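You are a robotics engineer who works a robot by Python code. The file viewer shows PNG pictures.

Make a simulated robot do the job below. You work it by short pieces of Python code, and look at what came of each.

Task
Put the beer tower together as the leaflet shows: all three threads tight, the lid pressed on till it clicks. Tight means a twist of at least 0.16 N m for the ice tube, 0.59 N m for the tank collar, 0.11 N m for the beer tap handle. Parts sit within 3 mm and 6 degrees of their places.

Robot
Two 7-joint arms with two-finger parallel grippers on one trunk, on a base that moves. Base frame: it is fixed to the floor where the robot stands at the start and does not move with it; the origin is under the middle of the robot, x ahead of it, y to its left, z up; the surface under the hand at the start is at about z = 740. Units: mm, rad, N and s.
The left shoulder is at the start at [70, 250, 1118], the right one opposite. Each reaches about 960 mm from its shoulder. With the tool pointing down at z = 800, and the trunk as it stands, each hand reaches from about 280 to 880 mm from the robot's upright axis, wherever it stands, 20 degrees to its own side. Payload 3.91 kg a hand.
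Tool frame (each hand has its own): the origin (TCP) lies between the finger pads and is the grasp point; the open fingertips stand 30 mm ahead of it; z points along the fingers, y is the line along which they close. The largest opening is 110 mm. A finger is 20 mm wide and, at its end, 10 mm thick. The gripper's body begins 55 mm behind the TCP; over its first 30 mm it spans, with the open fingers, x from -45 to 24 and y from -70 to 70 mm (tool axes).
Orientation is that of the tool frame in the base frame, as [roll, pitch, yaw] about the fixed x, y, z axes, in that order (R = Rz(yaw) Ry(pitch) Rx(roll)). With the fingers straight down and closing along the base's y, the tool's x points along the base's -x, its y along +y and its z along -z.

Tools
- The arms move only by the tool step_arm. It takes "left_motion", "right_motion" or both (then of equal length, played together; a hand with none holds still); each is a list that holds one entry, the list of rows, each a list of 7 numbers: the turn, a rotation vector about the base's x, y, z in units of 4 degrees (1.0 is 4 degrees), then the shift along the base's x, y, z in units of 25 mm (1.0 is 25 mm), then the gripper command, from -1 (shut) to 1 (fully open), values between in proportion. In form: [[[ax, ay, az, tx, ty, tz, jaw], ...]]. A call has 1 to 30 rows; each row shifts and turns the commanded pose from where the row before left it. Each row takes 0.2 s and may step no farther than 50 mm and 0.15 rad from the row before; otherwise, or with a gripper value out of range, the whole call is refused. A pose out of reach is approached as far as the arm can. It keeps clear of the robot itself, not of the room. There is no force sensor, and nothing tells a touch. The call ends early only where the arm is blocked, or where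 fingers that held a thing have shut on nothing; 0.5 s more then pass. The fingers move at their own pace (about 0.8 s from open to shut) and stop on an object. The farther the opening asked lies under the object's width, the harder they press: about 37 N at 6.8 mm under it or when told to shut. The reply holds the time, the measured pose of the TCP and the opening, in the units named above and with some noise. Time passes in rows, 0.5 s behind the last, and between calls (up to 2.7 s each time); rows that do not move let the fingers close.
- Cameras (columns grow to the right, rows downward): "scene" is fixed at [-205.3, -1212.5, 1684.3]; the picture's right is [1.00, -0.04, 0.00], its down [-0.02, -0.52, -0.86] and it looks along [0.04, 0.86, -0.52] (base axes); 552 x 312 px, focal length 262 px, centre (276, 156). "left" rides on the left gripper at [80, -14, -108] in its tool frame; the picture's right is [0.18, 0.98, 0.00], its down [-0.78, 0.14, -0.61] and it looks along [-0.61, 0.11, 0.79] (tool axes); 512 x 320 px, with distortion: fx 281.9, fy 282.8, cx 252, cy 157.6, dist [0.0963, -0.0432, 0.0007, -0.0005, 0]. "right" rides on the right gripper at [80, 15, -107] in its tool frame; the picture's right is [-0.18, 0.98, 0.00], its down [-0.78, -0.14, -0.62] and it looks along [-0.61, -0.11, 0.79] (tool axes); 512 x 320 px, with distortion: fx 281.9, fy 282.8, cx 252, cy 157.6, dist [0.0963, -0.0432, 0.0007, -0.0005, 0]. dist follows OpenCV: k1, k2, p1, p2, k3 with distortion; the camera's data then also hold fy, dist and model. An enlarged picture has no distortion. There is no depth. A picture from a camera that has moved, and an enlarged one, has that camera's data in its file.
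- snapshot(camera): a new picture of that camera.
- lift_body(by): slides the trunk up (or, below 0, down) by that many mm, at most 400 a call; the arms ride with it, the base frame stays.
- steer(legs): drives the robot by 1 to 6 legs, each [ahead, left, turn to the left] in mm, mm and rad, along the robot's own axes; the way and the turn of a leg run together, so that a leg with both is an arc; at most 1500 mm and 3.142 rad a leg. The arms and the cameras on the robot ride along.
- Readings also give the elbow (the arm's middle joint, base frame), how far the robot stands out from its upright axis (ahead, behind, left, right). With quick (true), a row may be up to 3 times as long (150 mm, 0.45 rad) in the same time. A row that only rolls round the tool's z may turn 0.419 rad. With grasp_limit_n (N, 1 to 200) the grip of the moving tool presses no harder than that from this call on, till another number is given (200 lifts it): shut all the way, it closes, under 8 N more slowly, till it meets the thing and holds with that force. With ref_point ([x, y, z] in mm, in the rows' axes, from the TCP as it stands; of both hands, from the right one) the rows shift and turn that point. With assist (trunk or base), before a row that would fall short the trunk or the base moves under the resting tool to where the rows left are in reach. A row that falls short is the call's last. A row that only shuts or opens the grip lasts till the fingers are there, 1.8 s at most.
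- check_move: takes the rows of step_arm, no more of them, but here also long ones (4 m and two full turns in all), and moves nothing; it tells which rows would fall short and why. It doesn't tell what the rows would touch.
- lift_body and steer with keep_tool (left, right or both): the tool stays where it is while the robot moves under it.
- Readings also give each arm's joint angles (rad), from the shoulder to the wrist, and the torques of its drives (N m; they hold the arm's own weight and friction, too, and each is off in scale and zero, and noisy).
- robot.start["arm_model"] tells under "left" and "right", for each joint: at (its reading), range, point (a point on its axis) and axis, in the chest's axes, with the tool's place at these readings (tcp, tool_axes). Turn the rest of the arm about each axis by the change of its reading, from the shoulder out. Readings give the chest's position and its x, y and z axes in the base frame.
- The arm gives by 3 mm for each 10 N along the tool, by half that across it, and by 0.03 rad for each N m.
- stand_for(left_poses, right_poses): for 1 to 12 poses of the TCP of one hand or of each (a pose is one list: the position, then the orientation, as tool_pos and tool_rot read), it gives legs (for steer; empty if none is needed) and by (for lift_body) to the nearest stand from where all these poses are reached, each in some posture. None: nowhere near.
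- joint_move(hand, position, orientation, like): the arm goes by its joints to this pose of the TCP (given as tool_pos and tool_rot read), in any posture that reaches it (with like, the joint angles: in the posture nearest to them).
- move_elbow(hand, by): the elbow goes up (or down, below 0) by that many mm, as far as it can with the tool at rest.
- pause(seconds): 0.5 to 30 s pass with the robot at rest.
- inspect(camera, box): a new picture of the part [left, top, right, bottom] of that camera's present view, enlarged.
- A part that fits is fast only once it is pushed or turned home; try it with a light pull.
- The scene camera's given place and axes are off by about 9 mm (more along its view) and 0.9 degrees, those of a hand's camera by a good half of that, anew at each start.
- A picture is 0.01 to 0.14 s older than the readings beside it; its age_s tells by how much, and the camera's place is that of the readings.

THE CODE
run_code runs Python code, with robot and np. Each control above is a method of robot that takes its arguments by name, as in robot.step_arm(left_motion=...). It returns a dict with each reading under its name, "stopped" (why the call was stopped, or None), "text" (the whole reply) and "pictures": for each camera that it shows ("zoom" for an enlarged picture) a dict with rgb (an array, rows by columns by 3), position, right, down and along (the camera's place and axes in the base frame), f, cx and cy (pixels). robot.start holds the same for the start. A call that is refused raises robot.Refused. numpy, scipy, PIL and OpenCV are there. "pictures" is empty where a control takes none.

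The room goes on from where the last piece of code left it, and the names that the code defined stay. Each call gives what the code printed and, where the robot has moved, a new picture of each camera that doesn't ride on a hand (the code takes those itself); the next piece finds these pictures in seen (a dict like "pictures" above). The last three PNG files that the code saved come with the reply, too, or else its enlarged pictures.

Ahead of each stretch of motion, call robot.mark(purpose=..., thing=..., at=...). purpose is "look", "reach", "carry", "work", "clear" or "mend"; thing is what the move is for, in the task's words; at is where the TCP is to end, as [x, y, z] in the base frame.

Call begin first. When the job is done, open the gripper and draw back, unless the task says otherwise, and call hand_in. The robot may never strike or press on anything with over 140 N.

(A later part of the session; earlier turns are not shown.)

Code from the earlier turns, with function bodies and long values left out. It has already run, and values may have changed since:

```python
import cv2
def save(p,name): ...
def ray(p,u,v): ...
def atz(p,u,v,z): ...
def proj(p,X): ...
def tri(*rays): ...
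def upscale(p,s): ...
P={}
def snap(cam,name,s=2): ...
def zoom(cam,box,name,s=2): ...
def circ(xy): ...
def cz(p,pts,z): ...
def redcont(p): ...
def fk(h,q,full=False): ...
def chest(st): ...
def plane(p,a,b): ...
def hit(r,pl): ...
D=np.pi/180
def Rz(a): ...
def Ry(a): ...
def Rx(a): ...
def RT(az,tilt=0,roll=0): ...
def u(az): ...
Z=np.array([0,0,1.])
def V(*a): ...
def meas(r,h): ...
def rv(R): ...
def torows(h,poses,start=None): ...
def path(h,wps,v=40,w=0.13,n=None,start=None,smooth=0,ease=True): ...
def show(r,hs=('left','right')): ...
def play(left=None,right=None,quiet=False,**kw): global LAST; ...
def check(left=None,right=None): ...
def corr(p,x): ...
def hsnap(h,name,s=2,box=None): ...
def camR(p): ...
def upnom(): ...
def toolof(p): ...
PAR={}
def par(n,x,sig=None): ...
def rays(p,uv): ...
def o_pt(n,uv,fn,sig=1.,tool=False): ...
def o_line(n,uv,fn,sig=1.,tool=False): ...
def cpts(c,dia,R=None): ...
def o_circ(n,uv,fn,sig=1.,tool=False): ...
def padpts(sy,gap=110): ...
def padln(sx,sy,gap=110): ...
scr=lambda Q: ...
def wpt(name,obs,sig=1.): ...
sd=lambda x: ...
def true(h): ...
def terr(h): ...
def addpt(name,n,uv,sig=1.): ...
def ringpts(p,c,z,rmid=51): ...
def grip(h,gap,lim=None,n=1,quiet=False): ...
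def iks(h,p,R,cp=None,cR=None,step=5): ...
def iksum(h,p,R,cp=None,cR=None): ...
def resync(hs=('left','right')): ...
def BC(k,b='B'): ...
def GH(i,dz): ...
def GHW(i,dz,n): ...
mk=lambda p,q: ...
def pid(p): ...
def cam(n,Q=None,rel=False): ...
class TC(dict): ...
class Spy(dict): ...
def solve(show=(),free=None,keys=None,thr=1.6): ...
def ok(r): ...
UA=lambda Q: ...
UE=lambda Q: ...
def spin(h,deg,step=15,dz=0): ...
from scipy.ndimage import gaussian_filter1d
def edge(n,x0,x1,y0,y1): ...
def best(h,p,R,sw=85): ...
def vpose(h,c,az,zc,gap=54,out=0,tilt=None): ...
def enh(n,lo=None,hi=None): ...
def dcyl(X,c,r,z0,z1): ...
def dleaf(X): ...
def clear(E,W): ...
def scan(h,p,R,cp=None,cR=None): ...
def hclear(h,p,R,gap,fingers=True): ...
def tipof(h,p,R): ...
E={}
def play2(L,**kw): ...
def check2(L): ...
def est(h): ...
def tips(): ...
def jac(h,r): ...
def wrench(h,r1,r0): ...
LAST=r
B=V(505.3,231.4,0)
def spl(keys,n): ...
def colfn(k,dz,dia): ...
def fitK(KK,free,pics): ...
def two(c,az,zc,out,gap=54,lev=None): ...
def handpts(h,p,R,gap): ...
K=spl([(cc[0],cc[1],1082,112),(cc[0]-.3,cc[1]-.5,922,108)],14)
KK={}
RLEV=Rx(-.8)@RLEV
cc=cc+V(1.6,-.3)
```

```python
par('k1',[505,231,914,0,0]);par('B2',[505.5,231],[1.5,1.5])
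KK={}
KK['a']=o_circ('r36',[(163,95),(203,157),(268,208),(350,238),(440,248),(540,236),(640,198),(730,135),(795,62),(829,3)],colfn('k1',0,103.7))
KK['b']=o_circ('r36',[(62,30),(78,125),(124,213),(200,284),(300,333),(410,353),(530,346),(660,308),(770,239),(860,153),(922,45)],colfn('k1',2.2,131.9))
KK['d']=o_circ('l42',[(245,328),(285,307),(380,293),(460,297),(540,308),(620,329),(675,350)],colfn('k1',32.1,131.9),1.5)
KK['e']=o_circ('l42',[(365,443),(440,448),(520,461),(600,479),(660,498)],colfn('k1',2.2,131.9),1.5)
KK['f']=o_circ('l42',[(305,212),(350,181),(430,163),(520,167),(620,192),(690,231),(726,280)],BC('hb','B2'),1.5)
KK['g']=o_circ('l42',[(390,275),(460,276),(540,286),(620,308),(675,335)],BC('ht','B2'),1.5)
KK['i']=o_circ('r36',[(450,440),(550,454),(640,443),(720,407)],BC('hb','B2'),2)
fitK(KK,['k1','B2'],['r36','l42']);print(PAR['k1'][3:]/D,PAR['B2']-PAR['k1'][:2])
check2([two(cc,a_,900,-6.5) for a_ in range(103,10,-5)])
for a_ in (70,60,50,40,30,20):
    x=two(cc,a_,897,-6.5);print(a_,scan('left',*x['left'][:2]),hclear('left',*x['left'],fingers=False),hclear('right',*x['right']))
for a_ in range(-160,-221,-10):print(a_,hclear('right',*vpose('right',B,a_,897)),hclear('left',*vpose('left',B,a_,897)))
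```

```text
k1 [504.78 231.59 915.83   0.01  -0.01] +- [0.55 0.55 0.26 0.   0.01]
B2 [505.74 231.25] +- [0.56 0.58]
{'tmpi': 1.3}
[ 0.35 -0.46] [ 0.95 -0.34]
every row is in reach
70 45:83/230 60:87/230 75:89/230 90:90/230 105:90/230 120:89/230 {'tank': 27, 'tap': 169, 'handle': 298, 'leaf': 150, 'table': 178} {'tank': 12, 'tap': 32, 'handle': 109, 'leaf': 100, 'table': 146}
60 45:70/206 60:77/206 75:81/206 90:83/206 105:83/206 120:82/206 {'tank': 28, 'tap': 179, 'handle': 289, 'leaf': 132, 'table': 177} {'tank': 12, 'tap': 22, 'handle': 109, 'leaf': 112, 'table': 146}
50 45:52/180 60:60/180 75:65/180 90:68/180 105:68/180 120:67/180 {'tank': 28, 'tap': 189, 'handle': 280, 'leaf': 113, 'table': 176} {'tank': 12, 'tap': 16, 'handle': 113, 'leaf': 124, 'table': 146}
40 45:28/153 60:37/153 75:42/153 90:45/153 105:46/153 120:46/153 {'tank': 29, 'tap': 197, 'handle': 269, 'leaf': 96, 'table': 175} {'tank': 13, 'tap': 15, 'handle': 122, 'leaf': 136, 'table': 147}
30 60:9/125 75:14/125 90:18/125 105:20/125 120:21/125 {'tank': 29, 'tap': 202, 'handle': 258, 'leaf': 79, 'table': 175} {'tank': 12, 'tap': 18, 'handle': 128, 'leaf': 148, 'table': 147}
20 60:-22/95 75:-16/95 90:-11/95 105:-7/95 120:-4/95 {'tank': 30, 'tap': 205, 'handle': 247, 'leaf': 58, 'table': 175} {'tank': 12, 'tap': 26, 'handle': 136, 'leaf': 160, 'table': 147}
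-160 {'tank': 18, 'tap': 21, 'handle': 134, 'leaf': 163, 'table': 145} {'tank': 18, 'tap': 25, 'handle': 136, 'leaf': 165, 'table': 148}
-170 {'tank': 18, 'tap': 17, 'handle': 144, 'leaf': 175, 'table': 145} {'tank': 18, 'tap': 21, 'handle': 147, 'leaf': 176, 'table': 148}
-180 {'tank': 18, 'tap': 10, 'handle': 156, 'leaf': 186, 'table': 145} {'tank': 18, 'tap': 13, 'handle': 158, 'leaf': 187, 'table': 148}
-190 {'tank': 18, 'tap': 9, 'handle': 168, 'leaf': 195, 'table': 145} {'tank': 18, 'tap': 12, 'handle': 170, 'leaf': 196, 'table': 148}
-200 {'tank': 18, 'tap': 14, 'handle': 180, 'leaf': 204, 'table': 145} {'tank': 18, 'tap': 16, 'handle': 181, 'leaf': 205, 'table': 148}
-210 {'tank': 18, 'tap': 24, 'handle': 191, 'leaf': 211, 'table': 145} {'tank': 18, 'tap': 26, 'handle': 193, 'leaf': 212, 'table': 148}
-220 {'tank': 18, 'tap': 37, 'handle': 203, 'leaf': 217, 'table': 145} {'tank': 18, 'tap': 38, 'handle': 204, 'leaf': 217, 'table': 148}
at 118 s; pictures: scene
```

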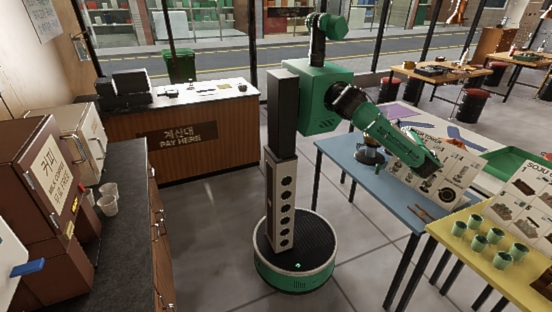

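```python
def ease(a,b,step):
    n=int(np.ceil(abs(b-a)/step))+1;w=np.ones(n)
    if n>2:w[0]=w[-1]=.5
    return a+(b-a)*np.cumsum(w)/w.sum()
L=[two(cc,a_,900-(108-a_)/66*.7,-6.5+min(1,(108-a_)/30)*1.5,lev=Rz(a_-108)@RLEV@Rz(108-a_)) for a_ in ease(108,42,5.5)]
robot.mark(purpose='work',thing='tank collar',at=L[-1]['left'][0].tolist())
play2(L);tips()
l43=hsnap('left','l43',box=[80,0,420,212]);r37=hsnap('right','r37',box=[100,0,380,175]);s16=zoom('scene',[330,112,422,164],'s16')
for tl in (50,58):
    check(left=[vpose('left',B,a_,899,110,6,tl) for a_ in range(45,261,10)])
    for a_ in (30,40,50,200,220,240):
        x=vpose('left',B,a_,893,110,2,tl);print(a_,scan('left',*x[:2]),hclear('left',*x),hclear('left',*x,fingers=False)['tank'])
```

```text
left pos [571.2 287.2 919.5] err [5.45 5.19 2.7 ] roterr [ 0.16 -0.16 -0.26] gap 53.4 
   q [ 1.24  0.2  -1.56  0.83  1.91 -1.7  -2.14] tau [22.27 -6.82  7.07  5.64  2.84 -0.89  0.26] elb [309.6, 447.6, 1170.4]
right pos [439.4 172.6 911.7] err [-2.77 -1.55  1.39] roterr [-0.57  0.19 -0.77] gap 55.6 
   q [ 1.07  0.44 -1.89  2.09 -0.01 -1.32 -1.49] tau [23.09 -2.32  6.9   4.89 -1.79  1.16 -0.31] elb [506.0, -238.9, 1116.1]
tips [550.44 271.78 902.2 ] [460.91 191.89 900.14] mid [505.67 231.84 901.17] dist 120.0070066717255
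left hand would fall short: row 17, 18, 19, 20, 21, 22 (row 17: the arm would meet the other arm; short by 12.0 mm and 0.175 rad; the last pose is in reach with the trunk moved by -100.0 mm; with assist the robot looks for a place from which the rows are in reach)
30 75:2/126 90:4/126 105:4/126 120:3/126 {'tank': 18, 'tap': 140, 'handle': 174, 'leaf': 74, 'table': 141} 31
40 60:37/157 75:42/157 90:44/157 105:44/157 120:41/157 {'tank': 18, 'tap': 130, 'handle': 185, 'leaf': 84, 'table': 141} 31
50 45:58/187 60:66/187 75:71/187 90:74/187 105:74/187 120:71/187 {'tank': 18, 'tap': 120, 'handle': 197, 'leaf': 96, 'table': 141} 31
200 45:106/298 60:106/298 75:105/298 90:99/298 105:91/298 120:79/298 {'tank': 18, 'tap': 41, 'handle': 113, 'leaf': 130, 'table': 141} 31
220 45:101/266 60:92/266 75:79/266 90:65/266 105:52/266 120:49/266 {'tank': 18, 'tap': 23, 'handle': 111, 'leaf': 105, 'table': 141} 31
240 90:27/227 105:20/227 120:30/227 {'tank': 18, 'tap': 8, 'handle': 97, 'leaf': 81, 'table': 141} 31
left hand would fall short: row 17, 18, 19, 20, 21, 22 (row 17: the arm would meet the other arm; short by 11.0 mm and 0.14 rad; the last pose is in reach with the trunk moved by -150.0 mm; with assist the robot looks for a place from which the rows are in reach)
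30  {'tank': 17, 'tap': 139, 'handle': 172, 'leaf': 74, 'table': 116} 42
40 90:17/165 105:16/165 120:15/165 {'tank': 17, 'tap': 130, 'handle': 184, 'leaf': 84, 'table': 116} 42
50 60:65/196 75:70/196 90:72/196 105:72/196 120:68/196 {'tank': 17, 'tap': 120, 'handle': 196, 'leaf': 96, 'table': 116} 42
200 45:104/301 60:104/301 75:104/301 90:104/301 105:101/301 120:85/301 {'tank': 17, 'tap': 29, 'handle': 112, 'leaf': 129, 'table': 116} 42
220 45:94/267 60:94/267 75:90/267 90:73/267 105:56/267 120:49/267 {'tank': 17, 'tap': 17, 'handle': 109, 'leaf': 104, 'table': 116} 42
240 105:22/226 120:30/226 {'tank': 17, 'tap': 6, 'handle': 77, 'leaf': 81, 'table': 116} 42
at 123 s; pictures: scene, l43.png, r37.png, s16.png
```

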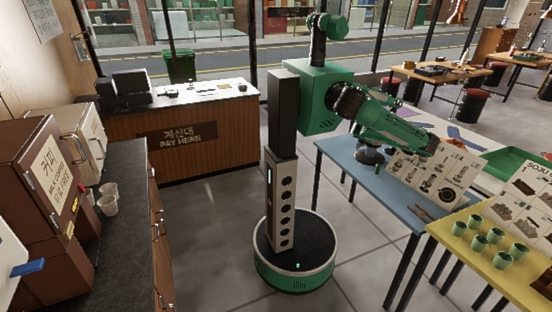

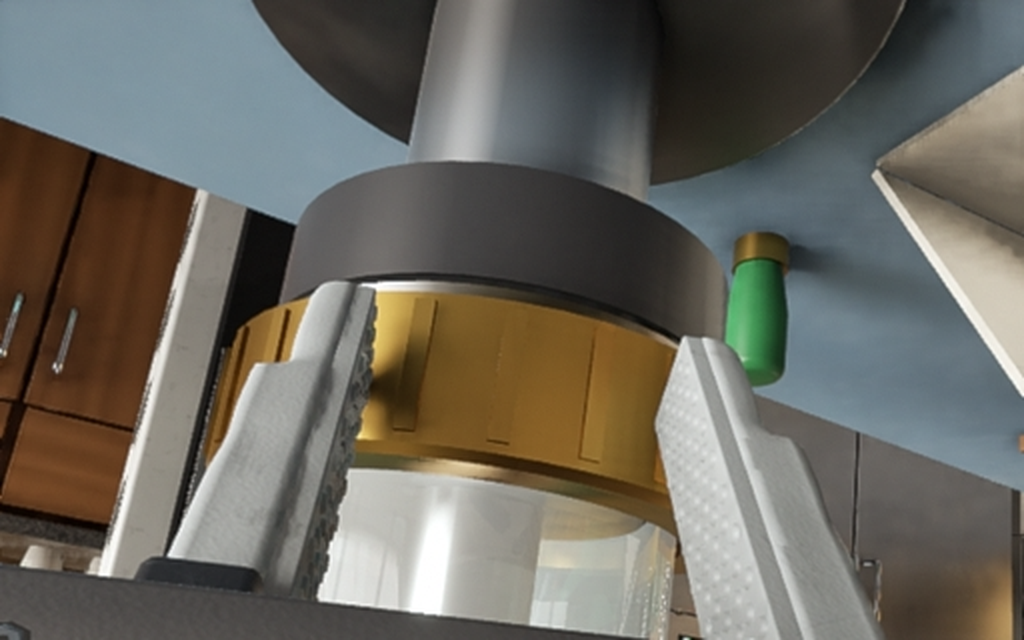

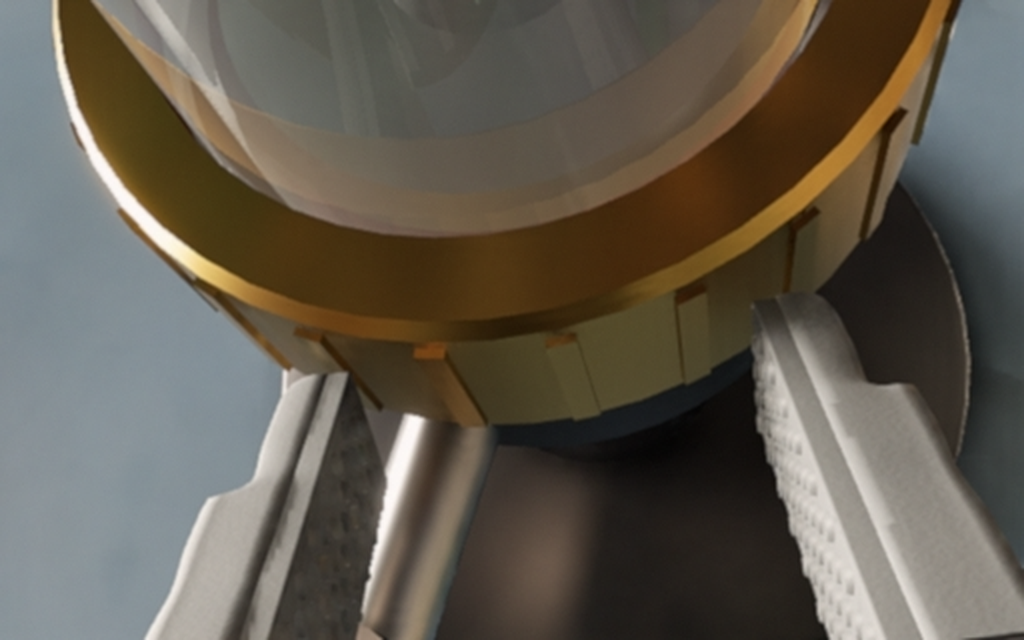

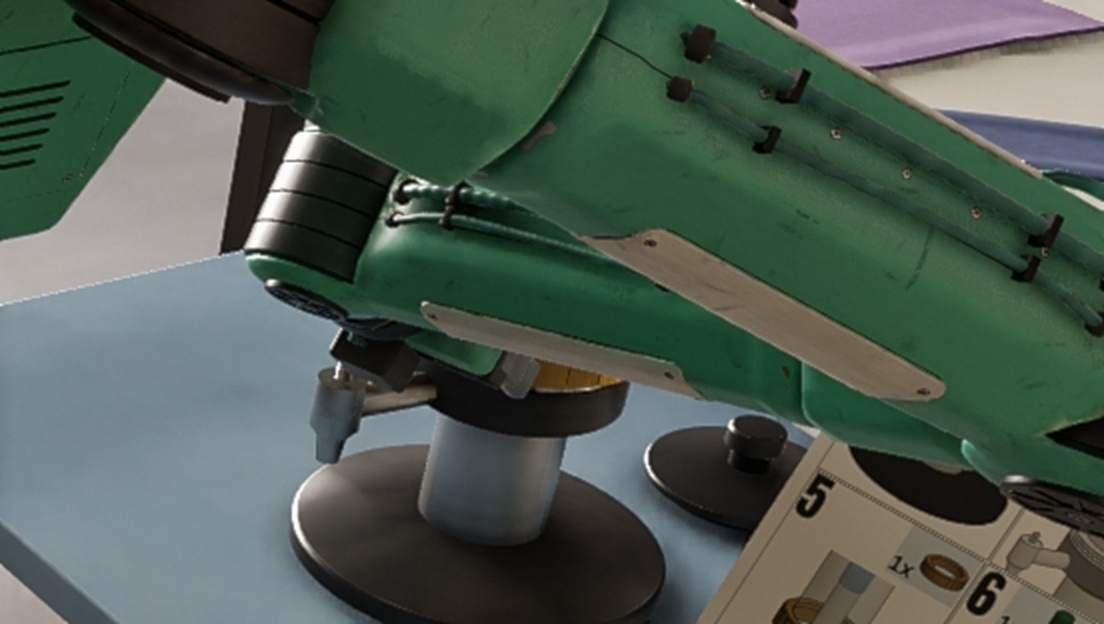

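```python
B=V(505.5,231.2,0);PAR['tap']=V(398.3,199)
def cmdp(h,x): return (x[0]-E[h],x[1],x[2])
def lback(a0,a1,zc,tilt0=46,gap0=110,out0=2,step=7.6):
    A=ease(a0,a1,step);n=len(A);o=[]
    for i,a_ in enumerate(A):
        out=np.interp(i,[-1,1,n-4,n-1],[out0,14,14,2]);f_=min(1,(i+1)/8)
        o.append(cmdp('left',vpose('left',B,a_,zc,110,out,tilt0+(46-tilt0)*f_)))
    return o
rel=[two(cc,42,900.5,o_,lev=np.eye(3)) for o_ in (0,7)]
# left: stays at the wide radius until the fingers are open
A=ease(42,225,7.6);n=len(A)
pl_=[x['left'] for x in rel]+[cmdp('left',vpose('left',B,a_,901,110,np.interp(i,[0,5,10,n-4,n-1],[32,32,14,14,2]),np.interp(i,[0,10],[38,46]))) for i,a_ in enumerate(A)]
A2=ease(-138,-86,5.5)
pr=[x['right'] for x in rel]+[cmdp('right',vpose('right',B,a_,902,54,7+(a_+138)/52*113)) for a_ in A2]
pr+=[pr[-1]]*(len(pl_)-len(pr))
r=check(pl_,pr)
def handdist(a_,b_):
    X,r1=handpts('left',*a_);Y,r2=handpts('right',*b_);return int((np.linalg.norm(X[:,None]-Y[None],axis=2)-r1[:,None]-r2[None]).min())
print([handdist(a_,b_) for a_,b_ in zip(pl_,pr)],hclear('right',*pr[-1]),len(pl_))
```

```text
every row is in reach
[121, 135, 143, 153, 162, 170, 179, 188, 193, 198, 203, 208, 204, 194, 184, 173, 162, 151, 139, 128, 117, 107, 98, 89, 81, 73, 63, 59] {'tank': 133, 'tap': 161, 'handle': 87, 'leaf': 88, 'table': 150} 28
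at 123 s; pictures: scene
```

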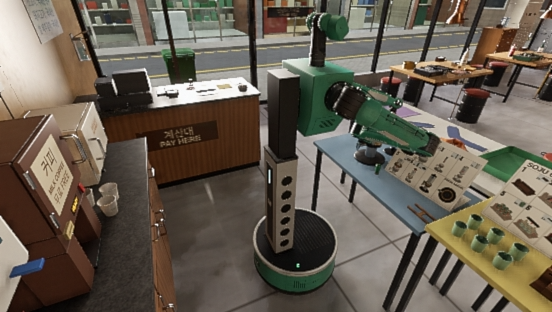

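```python
robot.mark(purpose='reach',thing='tank collar',at=pl_[-1][0].tolist())
play(pl_,pr)
def ltip(az):
    x=tipof('left',*est('left'))-B;print('left tip radial %.1f lateral %.1f z %.1f'%(x@u(az),x@u(az+90),x[2]));return x
ltip(225)
l44=hsnap('left','l44',box=[80,0,420,212]);r38=hsnap('right','r38')
```

```text
left pos [461.  182.4 917. ] err [1.73 1.   1.92] roterr [ 0.1  -0.24  0.53] gap 109.9 
   q [ 0.46  0.14 -1.14  1.88 -0.35 -1.9   1.42] tau [14.03 -6.4   4.99  7.14 -0.95  0.72 -0.07] elb [137.3, 358.8, 944.5]
right pos [518.8  24.9 913.2] err [-1.93  2.61  0.54] roterr [-0.32 -0.   -0.01] gap 55.1 
   q [ 1.53  0.9  -2.3   1.95 -0.14  0.07 -1.86] tau [20.31 -0.19  4.73  4.38 -0.47  0.28 -0.19] elb [498.8, -403.8, 1274.5]
left tip radial 38.6 lateral 3.0 z 903.3
at 129 s; pictures: scene, l44.png, r38.png
```

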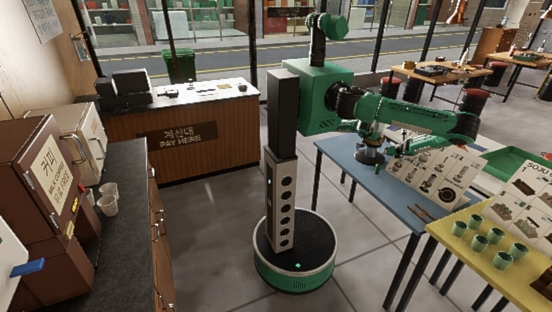

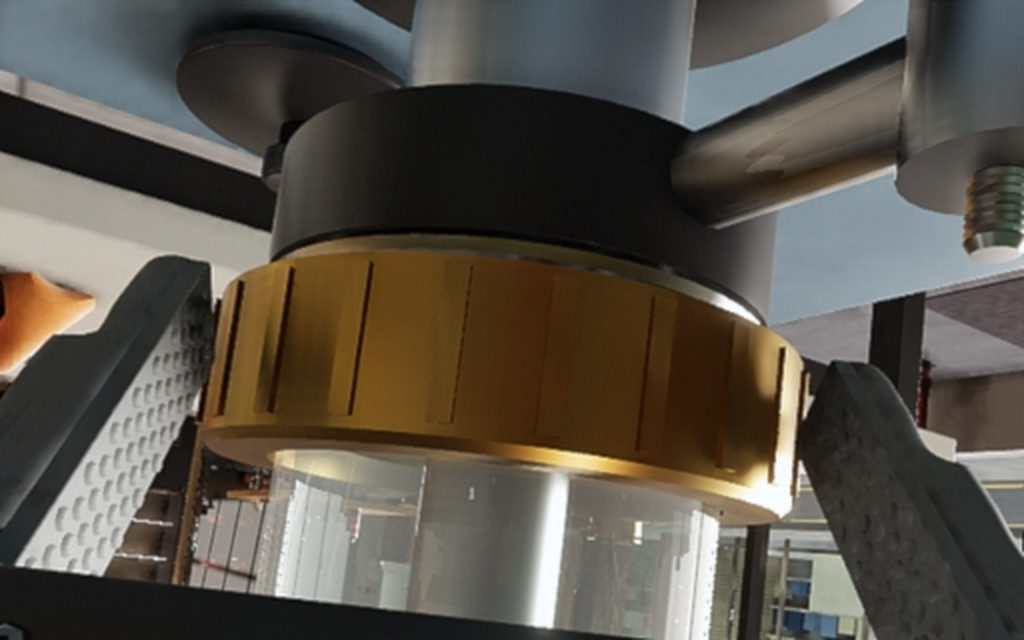

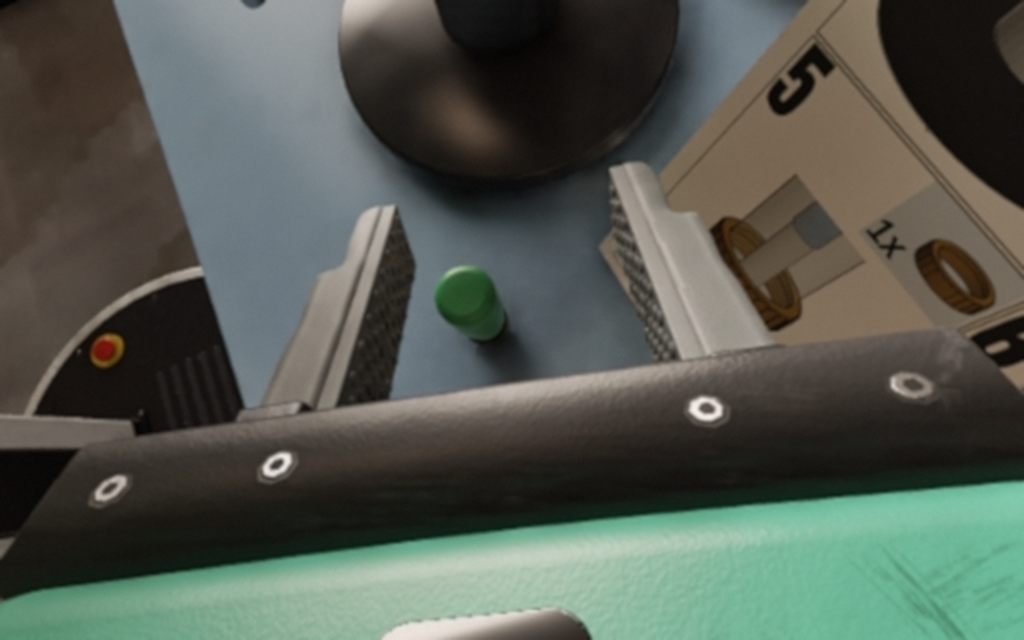

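```python
E['left']=V(1.6,1.8,1.5)
def lpose(a_,zc,gap,out=1.5):
    p,R,_=cmdp('left',vpose('left',B,a_,zc,110,out,46));return (p,R,gap)
robot.mark(purpose='work',thing='tank collar',at=lpose(42,900,100)[0].tolist())
play(left=[lpose(225,902,110),lpose(225,902,100)],grasp_limit_n=15);ltip(225)
l45=hsnap('left','l45',box=[80,0,420,212])
if LAST['left_finger_gap']>103:
    play(left=[lpose(a_,902-(225-a_)/90,100) for a_ in ease(225,150,6.5)]);ltip(150)
    l46=hsnap('left','l46',box=[80,0,420,212]);r39=hsnap('right','r39')
```

```text
left pos [457.1 181.8 916.4] err [-0.04 -0.84  2.24] roterr [0.03 0.18 0.22] gap 102.3 
   q [ 0.45  0.15 -1.14  1.89 -0.35 -1.9   1.41] tau [17.37 -2.64  7.12  6.36 -1.72  0.45 -0.08] elb [136.6, 363.0, 941.3]
left tip radial 41.6 lateral 0.4 z 902.2
at 131 s; pictures: scene, l45.png
```

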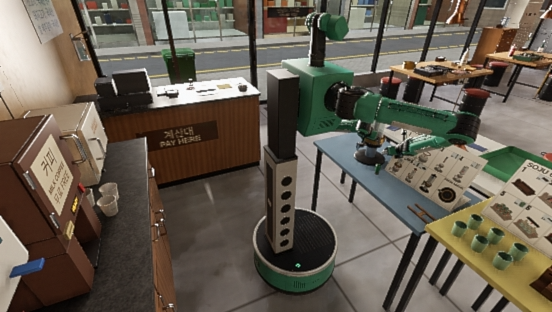

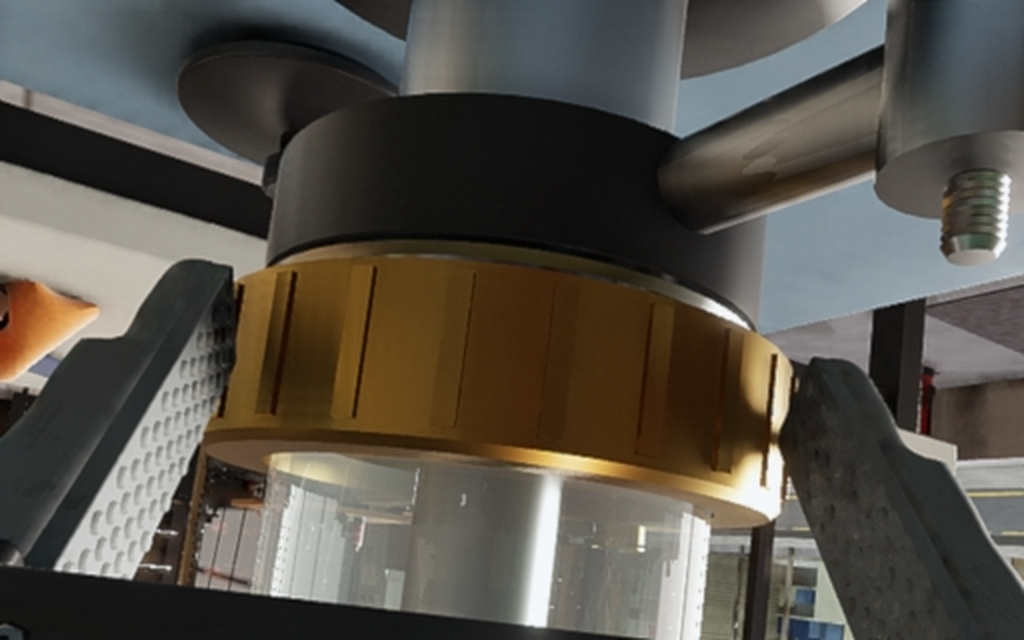

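```python
r39=hsnap('right','r39')
def shift(n1,n2,box):
    x0,y0,x1,y1=box;a_=cv2.cvtColor(P[n1]['rgb'],cv2.COLOR_RGB2GRAY).astype(np.float32);b_=cv2.cvtColor(P[n2]['rgb'],cv2.COLOR_RGB2GRAY).astype(np.float32)
    m=cv2.matchTemplate(b_,a_[y0:y1,x0:x1],cv2.TM_CCOEFF_NORMED);_,v_,_,(x,y)=cv2.minMaxLoc(m)
    sub=lambda l,c_,r_:.5*(l-r_)/(l-2*c_+r_)
    return V(x+sub(*m[y,x-1:x+2])-x0,y+sub(*m[y-1:y+2,x])-y0)
def footmove(n): 
    d=shift('r38',n,(330,20,600,190))-shift('r38',n,(425,255,525,350));print('foot moved mm (picture right, down)',d*.62);return d*.62
if np.linalg.norm(footmove('r39'))<2:
    play(left=[lpose(a_,902-(225-a_)/90,100) for a_ in ease(225,150,6.5)]);ltip(150)
    l46=hsnap('left','l46',box=[80,0,420,212]);r40=hsnap('right','r40');footmove('r40')
```

```text
foot moved mm (picture right, down) [-0.18  0.38]
left pos [443.6 266.1 913.7] err [-3.03  3.64  0.38] roterr [-0.17  0.15  0.06] gap 101.2 
   q [ 0.77  0.84 -1.35  2.06  0.58 -0.72  0.48] tau [16.01  2.89  9.35  5.21 -0.55  1.47  0.  ] elb [67.5, 594.3, 1100.1]
left tip radial 42.9 lateral 0.8 z 899.8
foot moved mm (picture right, down) [-0.78 -0.86]
at 134 s; pictures: scene, r39.png, l46.png, r40.png
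```

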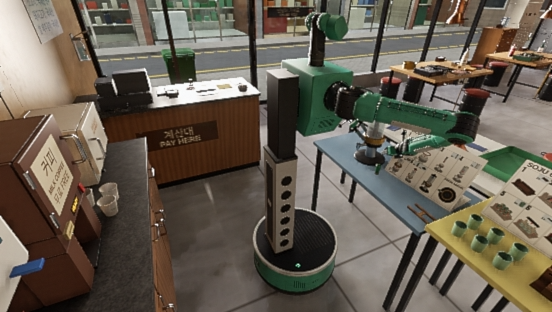

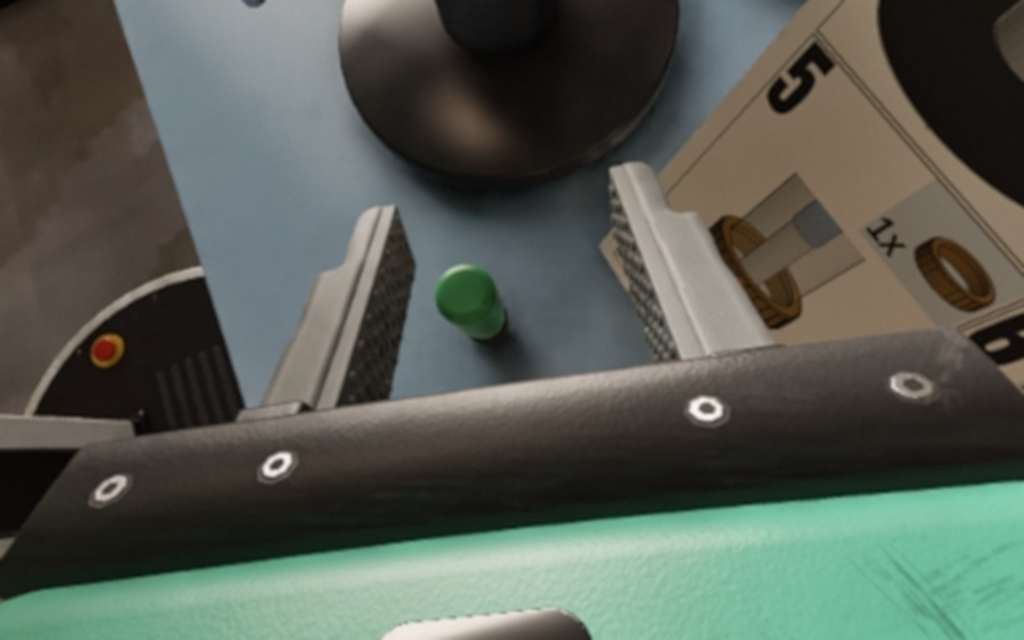

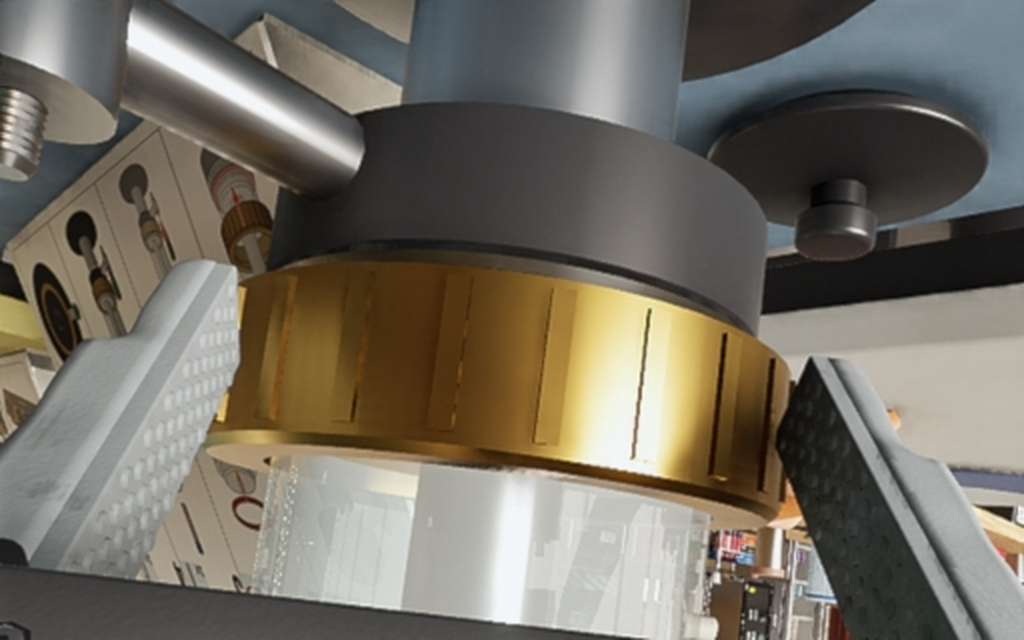

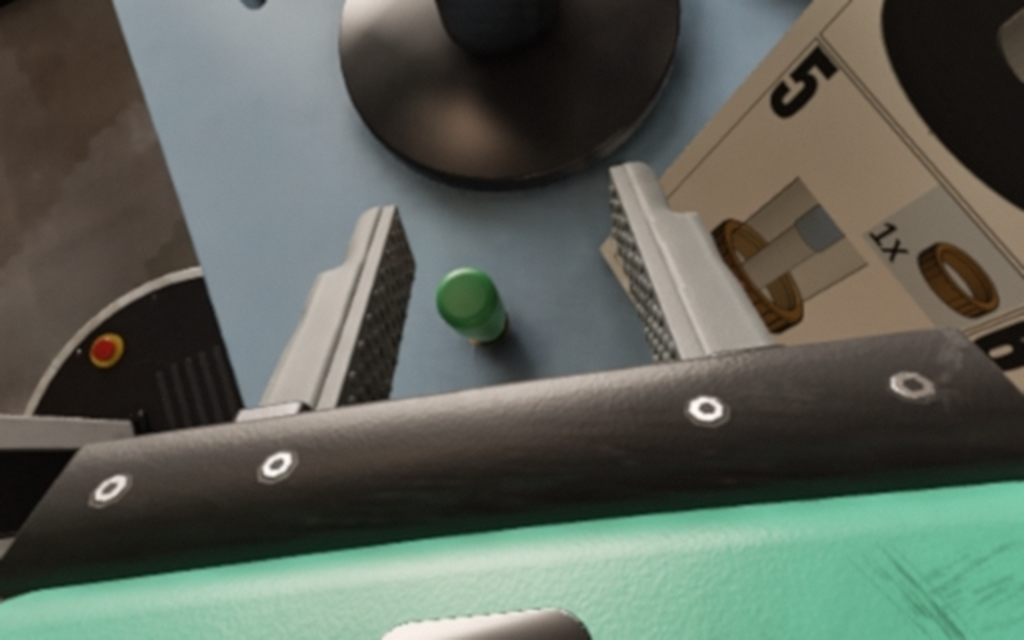

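```python
def ribs(n):
    "azimuth phase of the ribs in the left picture, from horizontal gradients"
    im=cv2.cvtColor(P[n]['rgb'],cv2.COLOR_RGB2GRAY).astype(float);return None
def lback(zc,a0=42,a1=225):
    A=ease(a0,a1,7.8);n=len(A)
    return [lpose(a0,zc,110,6)]+[lpose(a_,zc,110,np.interp(i,[0,1,n-4,n-1],[11,14,14,3])) for i,a_ in enumerate(A)]
play(left=[lpose(a_,902-(225-a_)/90,100) for a_ in ease(150,42,6.5)]);ltip(42)
l47=hsnap('left','l47',box=[80,0,420,212])
play(left=lback(900));ltip(225)
play(left=[lpose(225,900,100)]*3);ltip(225)
l48=hsnap('left','l48',box=[80,0,420,212])
play(left=[lpose(a_,900-(225-a_)/110,100) for a_ in ease(225,42,6.8)]);ltip(42)
l49=hsnap('left','l49',box=[80,0,420,212])
```

```text
left pos [557.5 279.8 913. ] err [4.46 6.15 0.88] roterr [0.23 0.14 0.24] gap 101.0 
   q [ 1.22  0.19 -1.58  0.78  2.03 -1.74 -2.19] tau [23.61 -5.46  6.65  4.65  2.19 -0.96  0.1 ] elb [307.0, 443.8, 1162.9]
left tip radial 43.4 lateral 2.8 z 898.3
left pos [458.  182.  912.2] err [1.92 0.42 0.04] roterr [ 0.12 -0.21  0.35] gap 110.1 
   q [ 0.49  0.17 -1.19  1.88 -0.32 -1.9   1.46] tau [13.96 -4.24  5.02  7.4  -0.62  0.13 -0.07] elb [144.4, 369.7, 952.6]
left tip radial 39.3 lateral 0.8 z 898.3
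left pos [455.8 179.9 912.4] err [-1.34 -2.74  0.24] roterr [-0.02  0.05  0.26] gap 102.3 
   q [ 0.49  0.17 -1.18  1.88 -0.31 -1.91  1.46] tau [16.04 -3.9   6.73  6.36 -1.33  0.33 -0.13] elb [139.9, 368.4, 951.4]
left tip radial 42.0 lateral 2.2 z 898.4
left pos [557.5 278.8 910.3] err [ 4.46  5.15 -0.19] roterr [0.25 0.   0.21] gap 100.7 
   q [ 1.24  0.19 -1.64  0.78  2.08 -1.71 -2.2 ] tau [23.93 -5.29  6.61  4.13  2.17 -1.5  -0.06] elb [310.1, 441.7, 1165.8]
left tip radial 43.8 lateral 1.3 z 896.7
at 150 s; pictures: scene, l47.png, l48.png, l49.png
```

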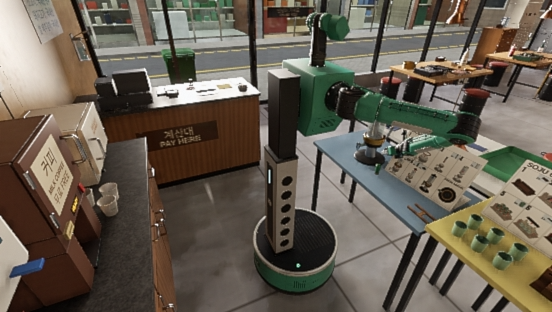

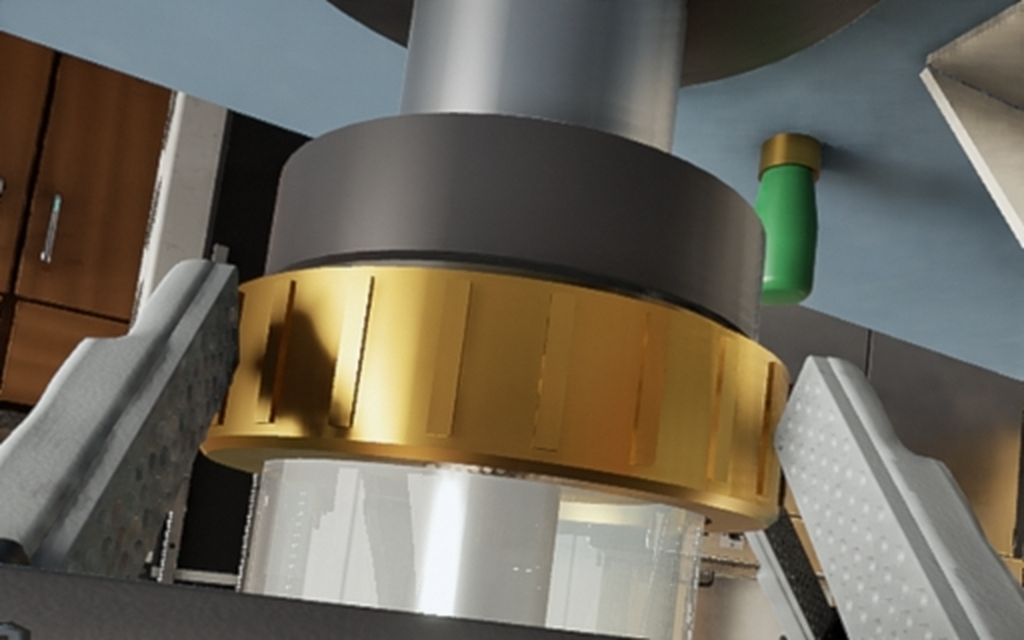

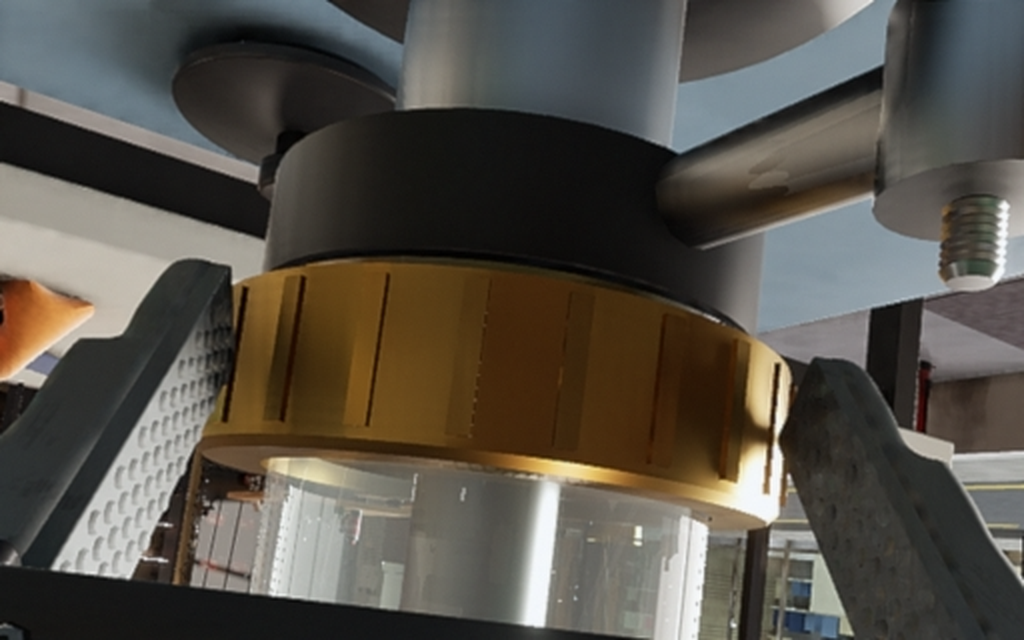

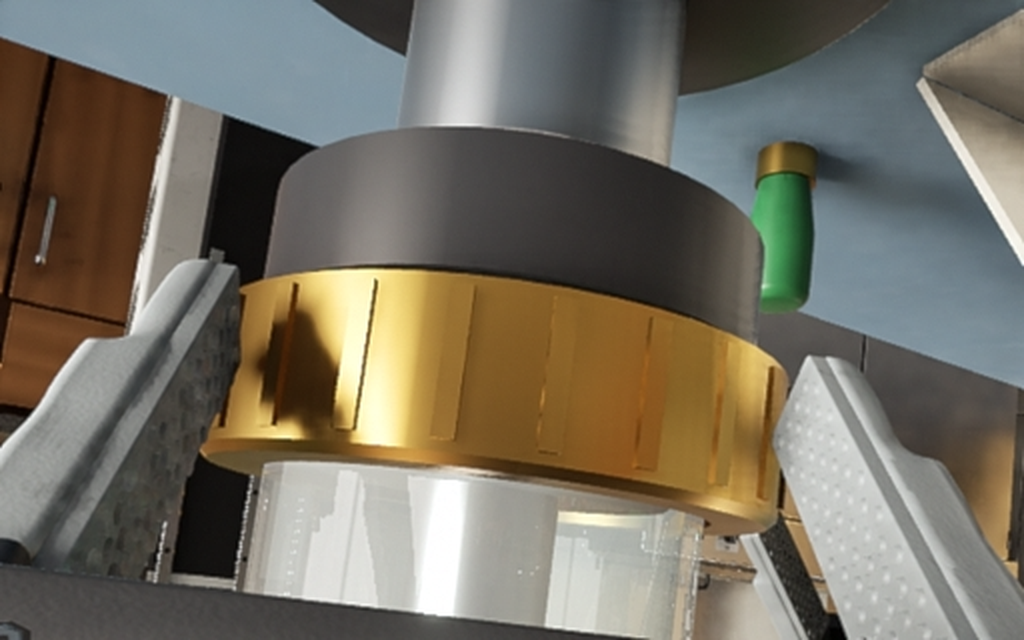

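```python
def colh(n): 
    a_=edge(n,480,510,80,190);b_=edge(n,480,510,235,310);return round(b_-a_,1)
play(left=lback(899),quiet=True)
play(left=[lpose(225,899,100)]*3,quiet=True);ltip(225)
play(left=[lpose(a_,899-(225-a_)/100,100) for a_ in ease(225,42,6.8)]);ltip(42)
l50=hsnap('left','l50',box=[80,0,420,212])
print([colh(n) for n in ('l47','l49','l50')])
r41=hsnap('right','r41');s17=zoom('scene',[330,112,422,164],'s17')
```

```text
left tip radial 40.7 lateral 0.3 z 896.6
left pos [556.7 278.4 908.3] err [ 3.66  4.75 -1.03] roterr [0.11 0.03 0.41] gap 101.0 
   q [ 1.25  0.19 -1.68  0.78  2.12 -1.7  -2.21] tau [21.84 -6.13  6.25  4.57  2.12 -1.19 -0.05] elb [310.7, 443.7, 1171.7]
left tip radial 42.1 lateral 1.2 z 894.1
[np.float64(160.0), np.float64(148.6), np.float64(138.1)]
at 162 s; pictures: scene, l50.png, r41.png, s17.png
```

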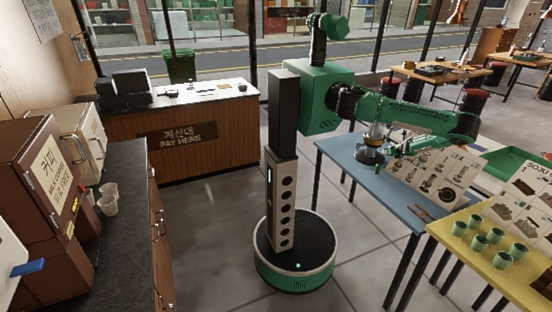

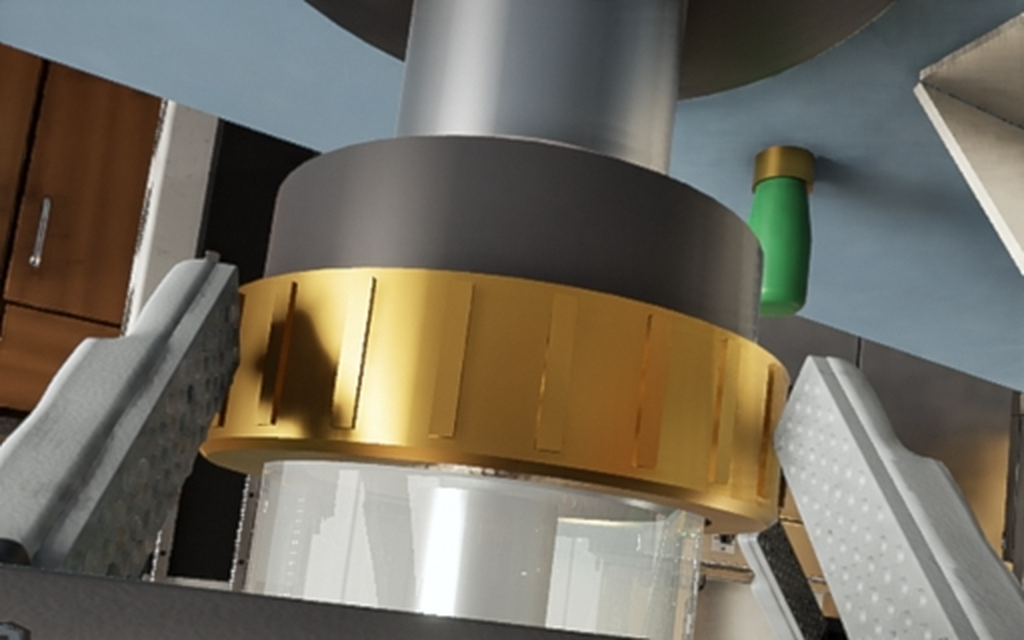

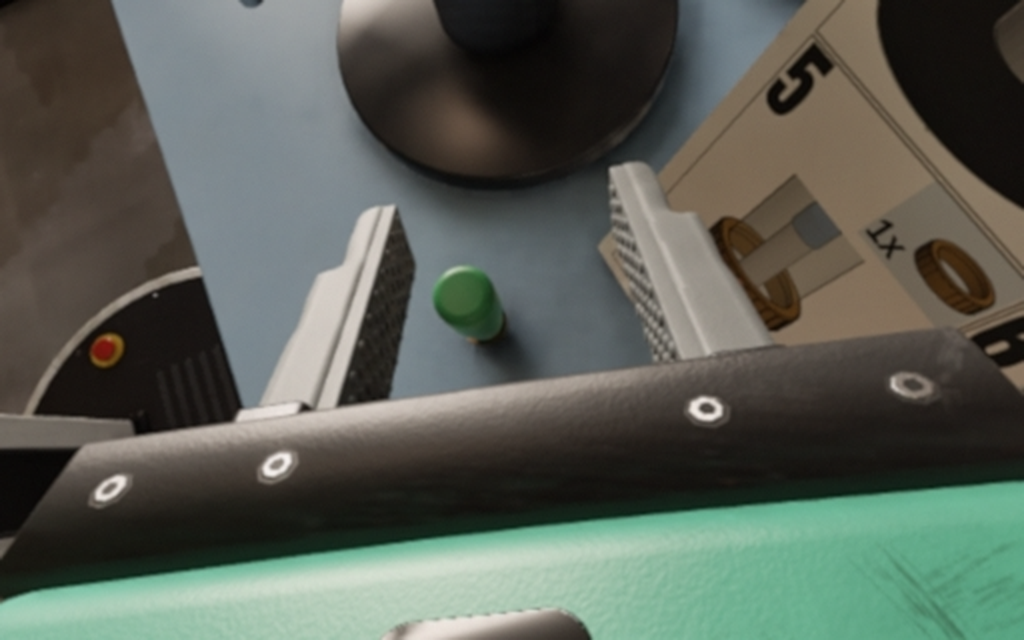

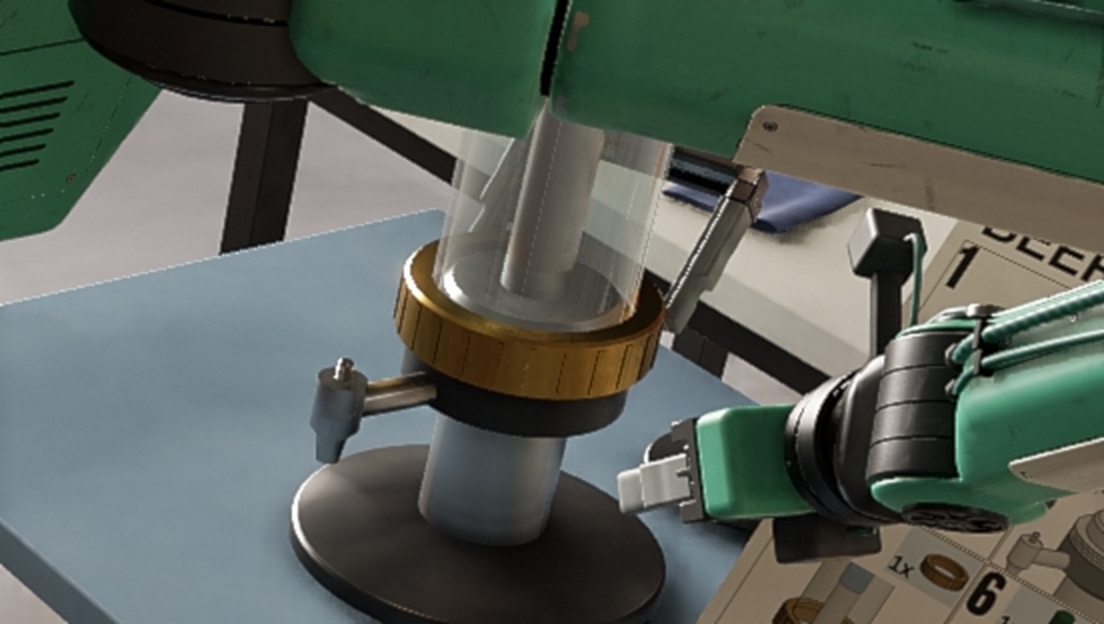

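```python
def ribphase(n):
    "rib phase in degrees (mod 15) relative to the left hand"
    p=cam(n);tp,tR=toolof(P[n]);az=np.arctan2(-tR[1,2],-tR[0,2])/D;tip=tipof('left',tp,tR);c_=tip-u(az)*np.sqrt(66**2-(P[n]['gap']/2)**2)
    im=cv2.cvtColor(P[n]['rgb'],cv2.COLOR_RGB2GRAY).astype(np.float32);th=np.arange(-37.5,37.5,.1);pr=0
    for dz in np.arange(-9,5,1.):
        uv=proj(p,c_+66.8*np.c_[np.cos((az+th)*D),np.sin((az+th)*D),0*th]+Z*dz).astype(np.float32);pr=pr+cv2.remap(im,uv[None,:,0],uv[None,:,1],cv2.INTER_LINEAR)[0]
    lg=np.log(pr+10);e_=np.minimum(np.abs(lg-gaussian_filter1d(lg,6)),.06);z_=(e_*np.exp(2j*np.pi*th/15)).sum()/e_.sum()
    return round(float(np.angle(z_)/2/np.pi*15),1),round(float(abs(z_)),2)
print([ribphase(n) for n in ('l45','l46','l47','l48','l49','l50')])
def spout(n): return shift_('r41',n,(225,0,285,14))-shift('r41',n,(425,255,525,350))
def shift_(n1,n2,box):
    x0,y0,x1,y1=box;a_=cv2.cvtColor(P[n1]['rgb'],cv2.COLOR_RGB2GRAY);b_=cv2.cvtColor(P[n2]['rgb'],cv2.COLOR_RGB2GRAY)
    m=cv2.matchTemplate(b_,a_[y0:y1,x0:x1],cv2.TM_CCOEFF_NORMED);_,v_,_,(x,y)=cv2.minMaxLoc(m);return V(x-x0,y-y0)
def tapmove():
    zoom('scene',[330,112,422,164],'sx');return shift_('s17','sx',(300,350,385,470))
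def stroke(zc,stops):
    play(left=lback(zc),quiet=True)
    play(left=[lpose(225,zc,100)]*3,quiet=True);hsnap('left','lx',box=[80,0,420,212]);ph=ribphase('lx');print(ph);a0=225
    for a1 in stops:
        r=play(left=[lpose(a_,zc-(225-a_)/100,100) for a_ in ease(a0,a1,6.8)],quiet=True);a0=a1
        hsnap('left','lx',box=[80,0,420,212]);p2=ribphase('lx');tm=tapmove();print(a1,p2,tm,r['left_finger_gap'],r['left_joint torques'],colh('lx'))
        if np.abs(tm).max()>2 or abs((p2[0]-ph[0]+7.5)%15-7.5)>3.2 or r['stopped']:break
        ph=p2
    return a1
aL=stroke(897.5,(153,116,79,42))
```

```text
[(-3.5, 0.46), (-1.8, 0.55), (-3.0, 0.36), (-6.5, 0.5), (-4.1, 0.34), (-3.6, 0.35)]
(-6.4, 0.49)
153 (-4.3, 0.52) [0. 0.] 101.3 [16.79, 1.61, 10.18, 5.95, -0.85, 1.82, -0.12] 135.5
116 (-4.2, 0.36) [0. 0.] 100.9 [20.55, -3.59, 11.02, 5.45, 0.76, 1.29, -0.17] 132.2
79 (3.0, 0.51) [0. 0.] 101.5 [22.69, -5.17, 9.55, 5.78, 1.92, 0.1, -0.18] 132.6
at 175 s; pictures: scene, lx.png, sx.png
```

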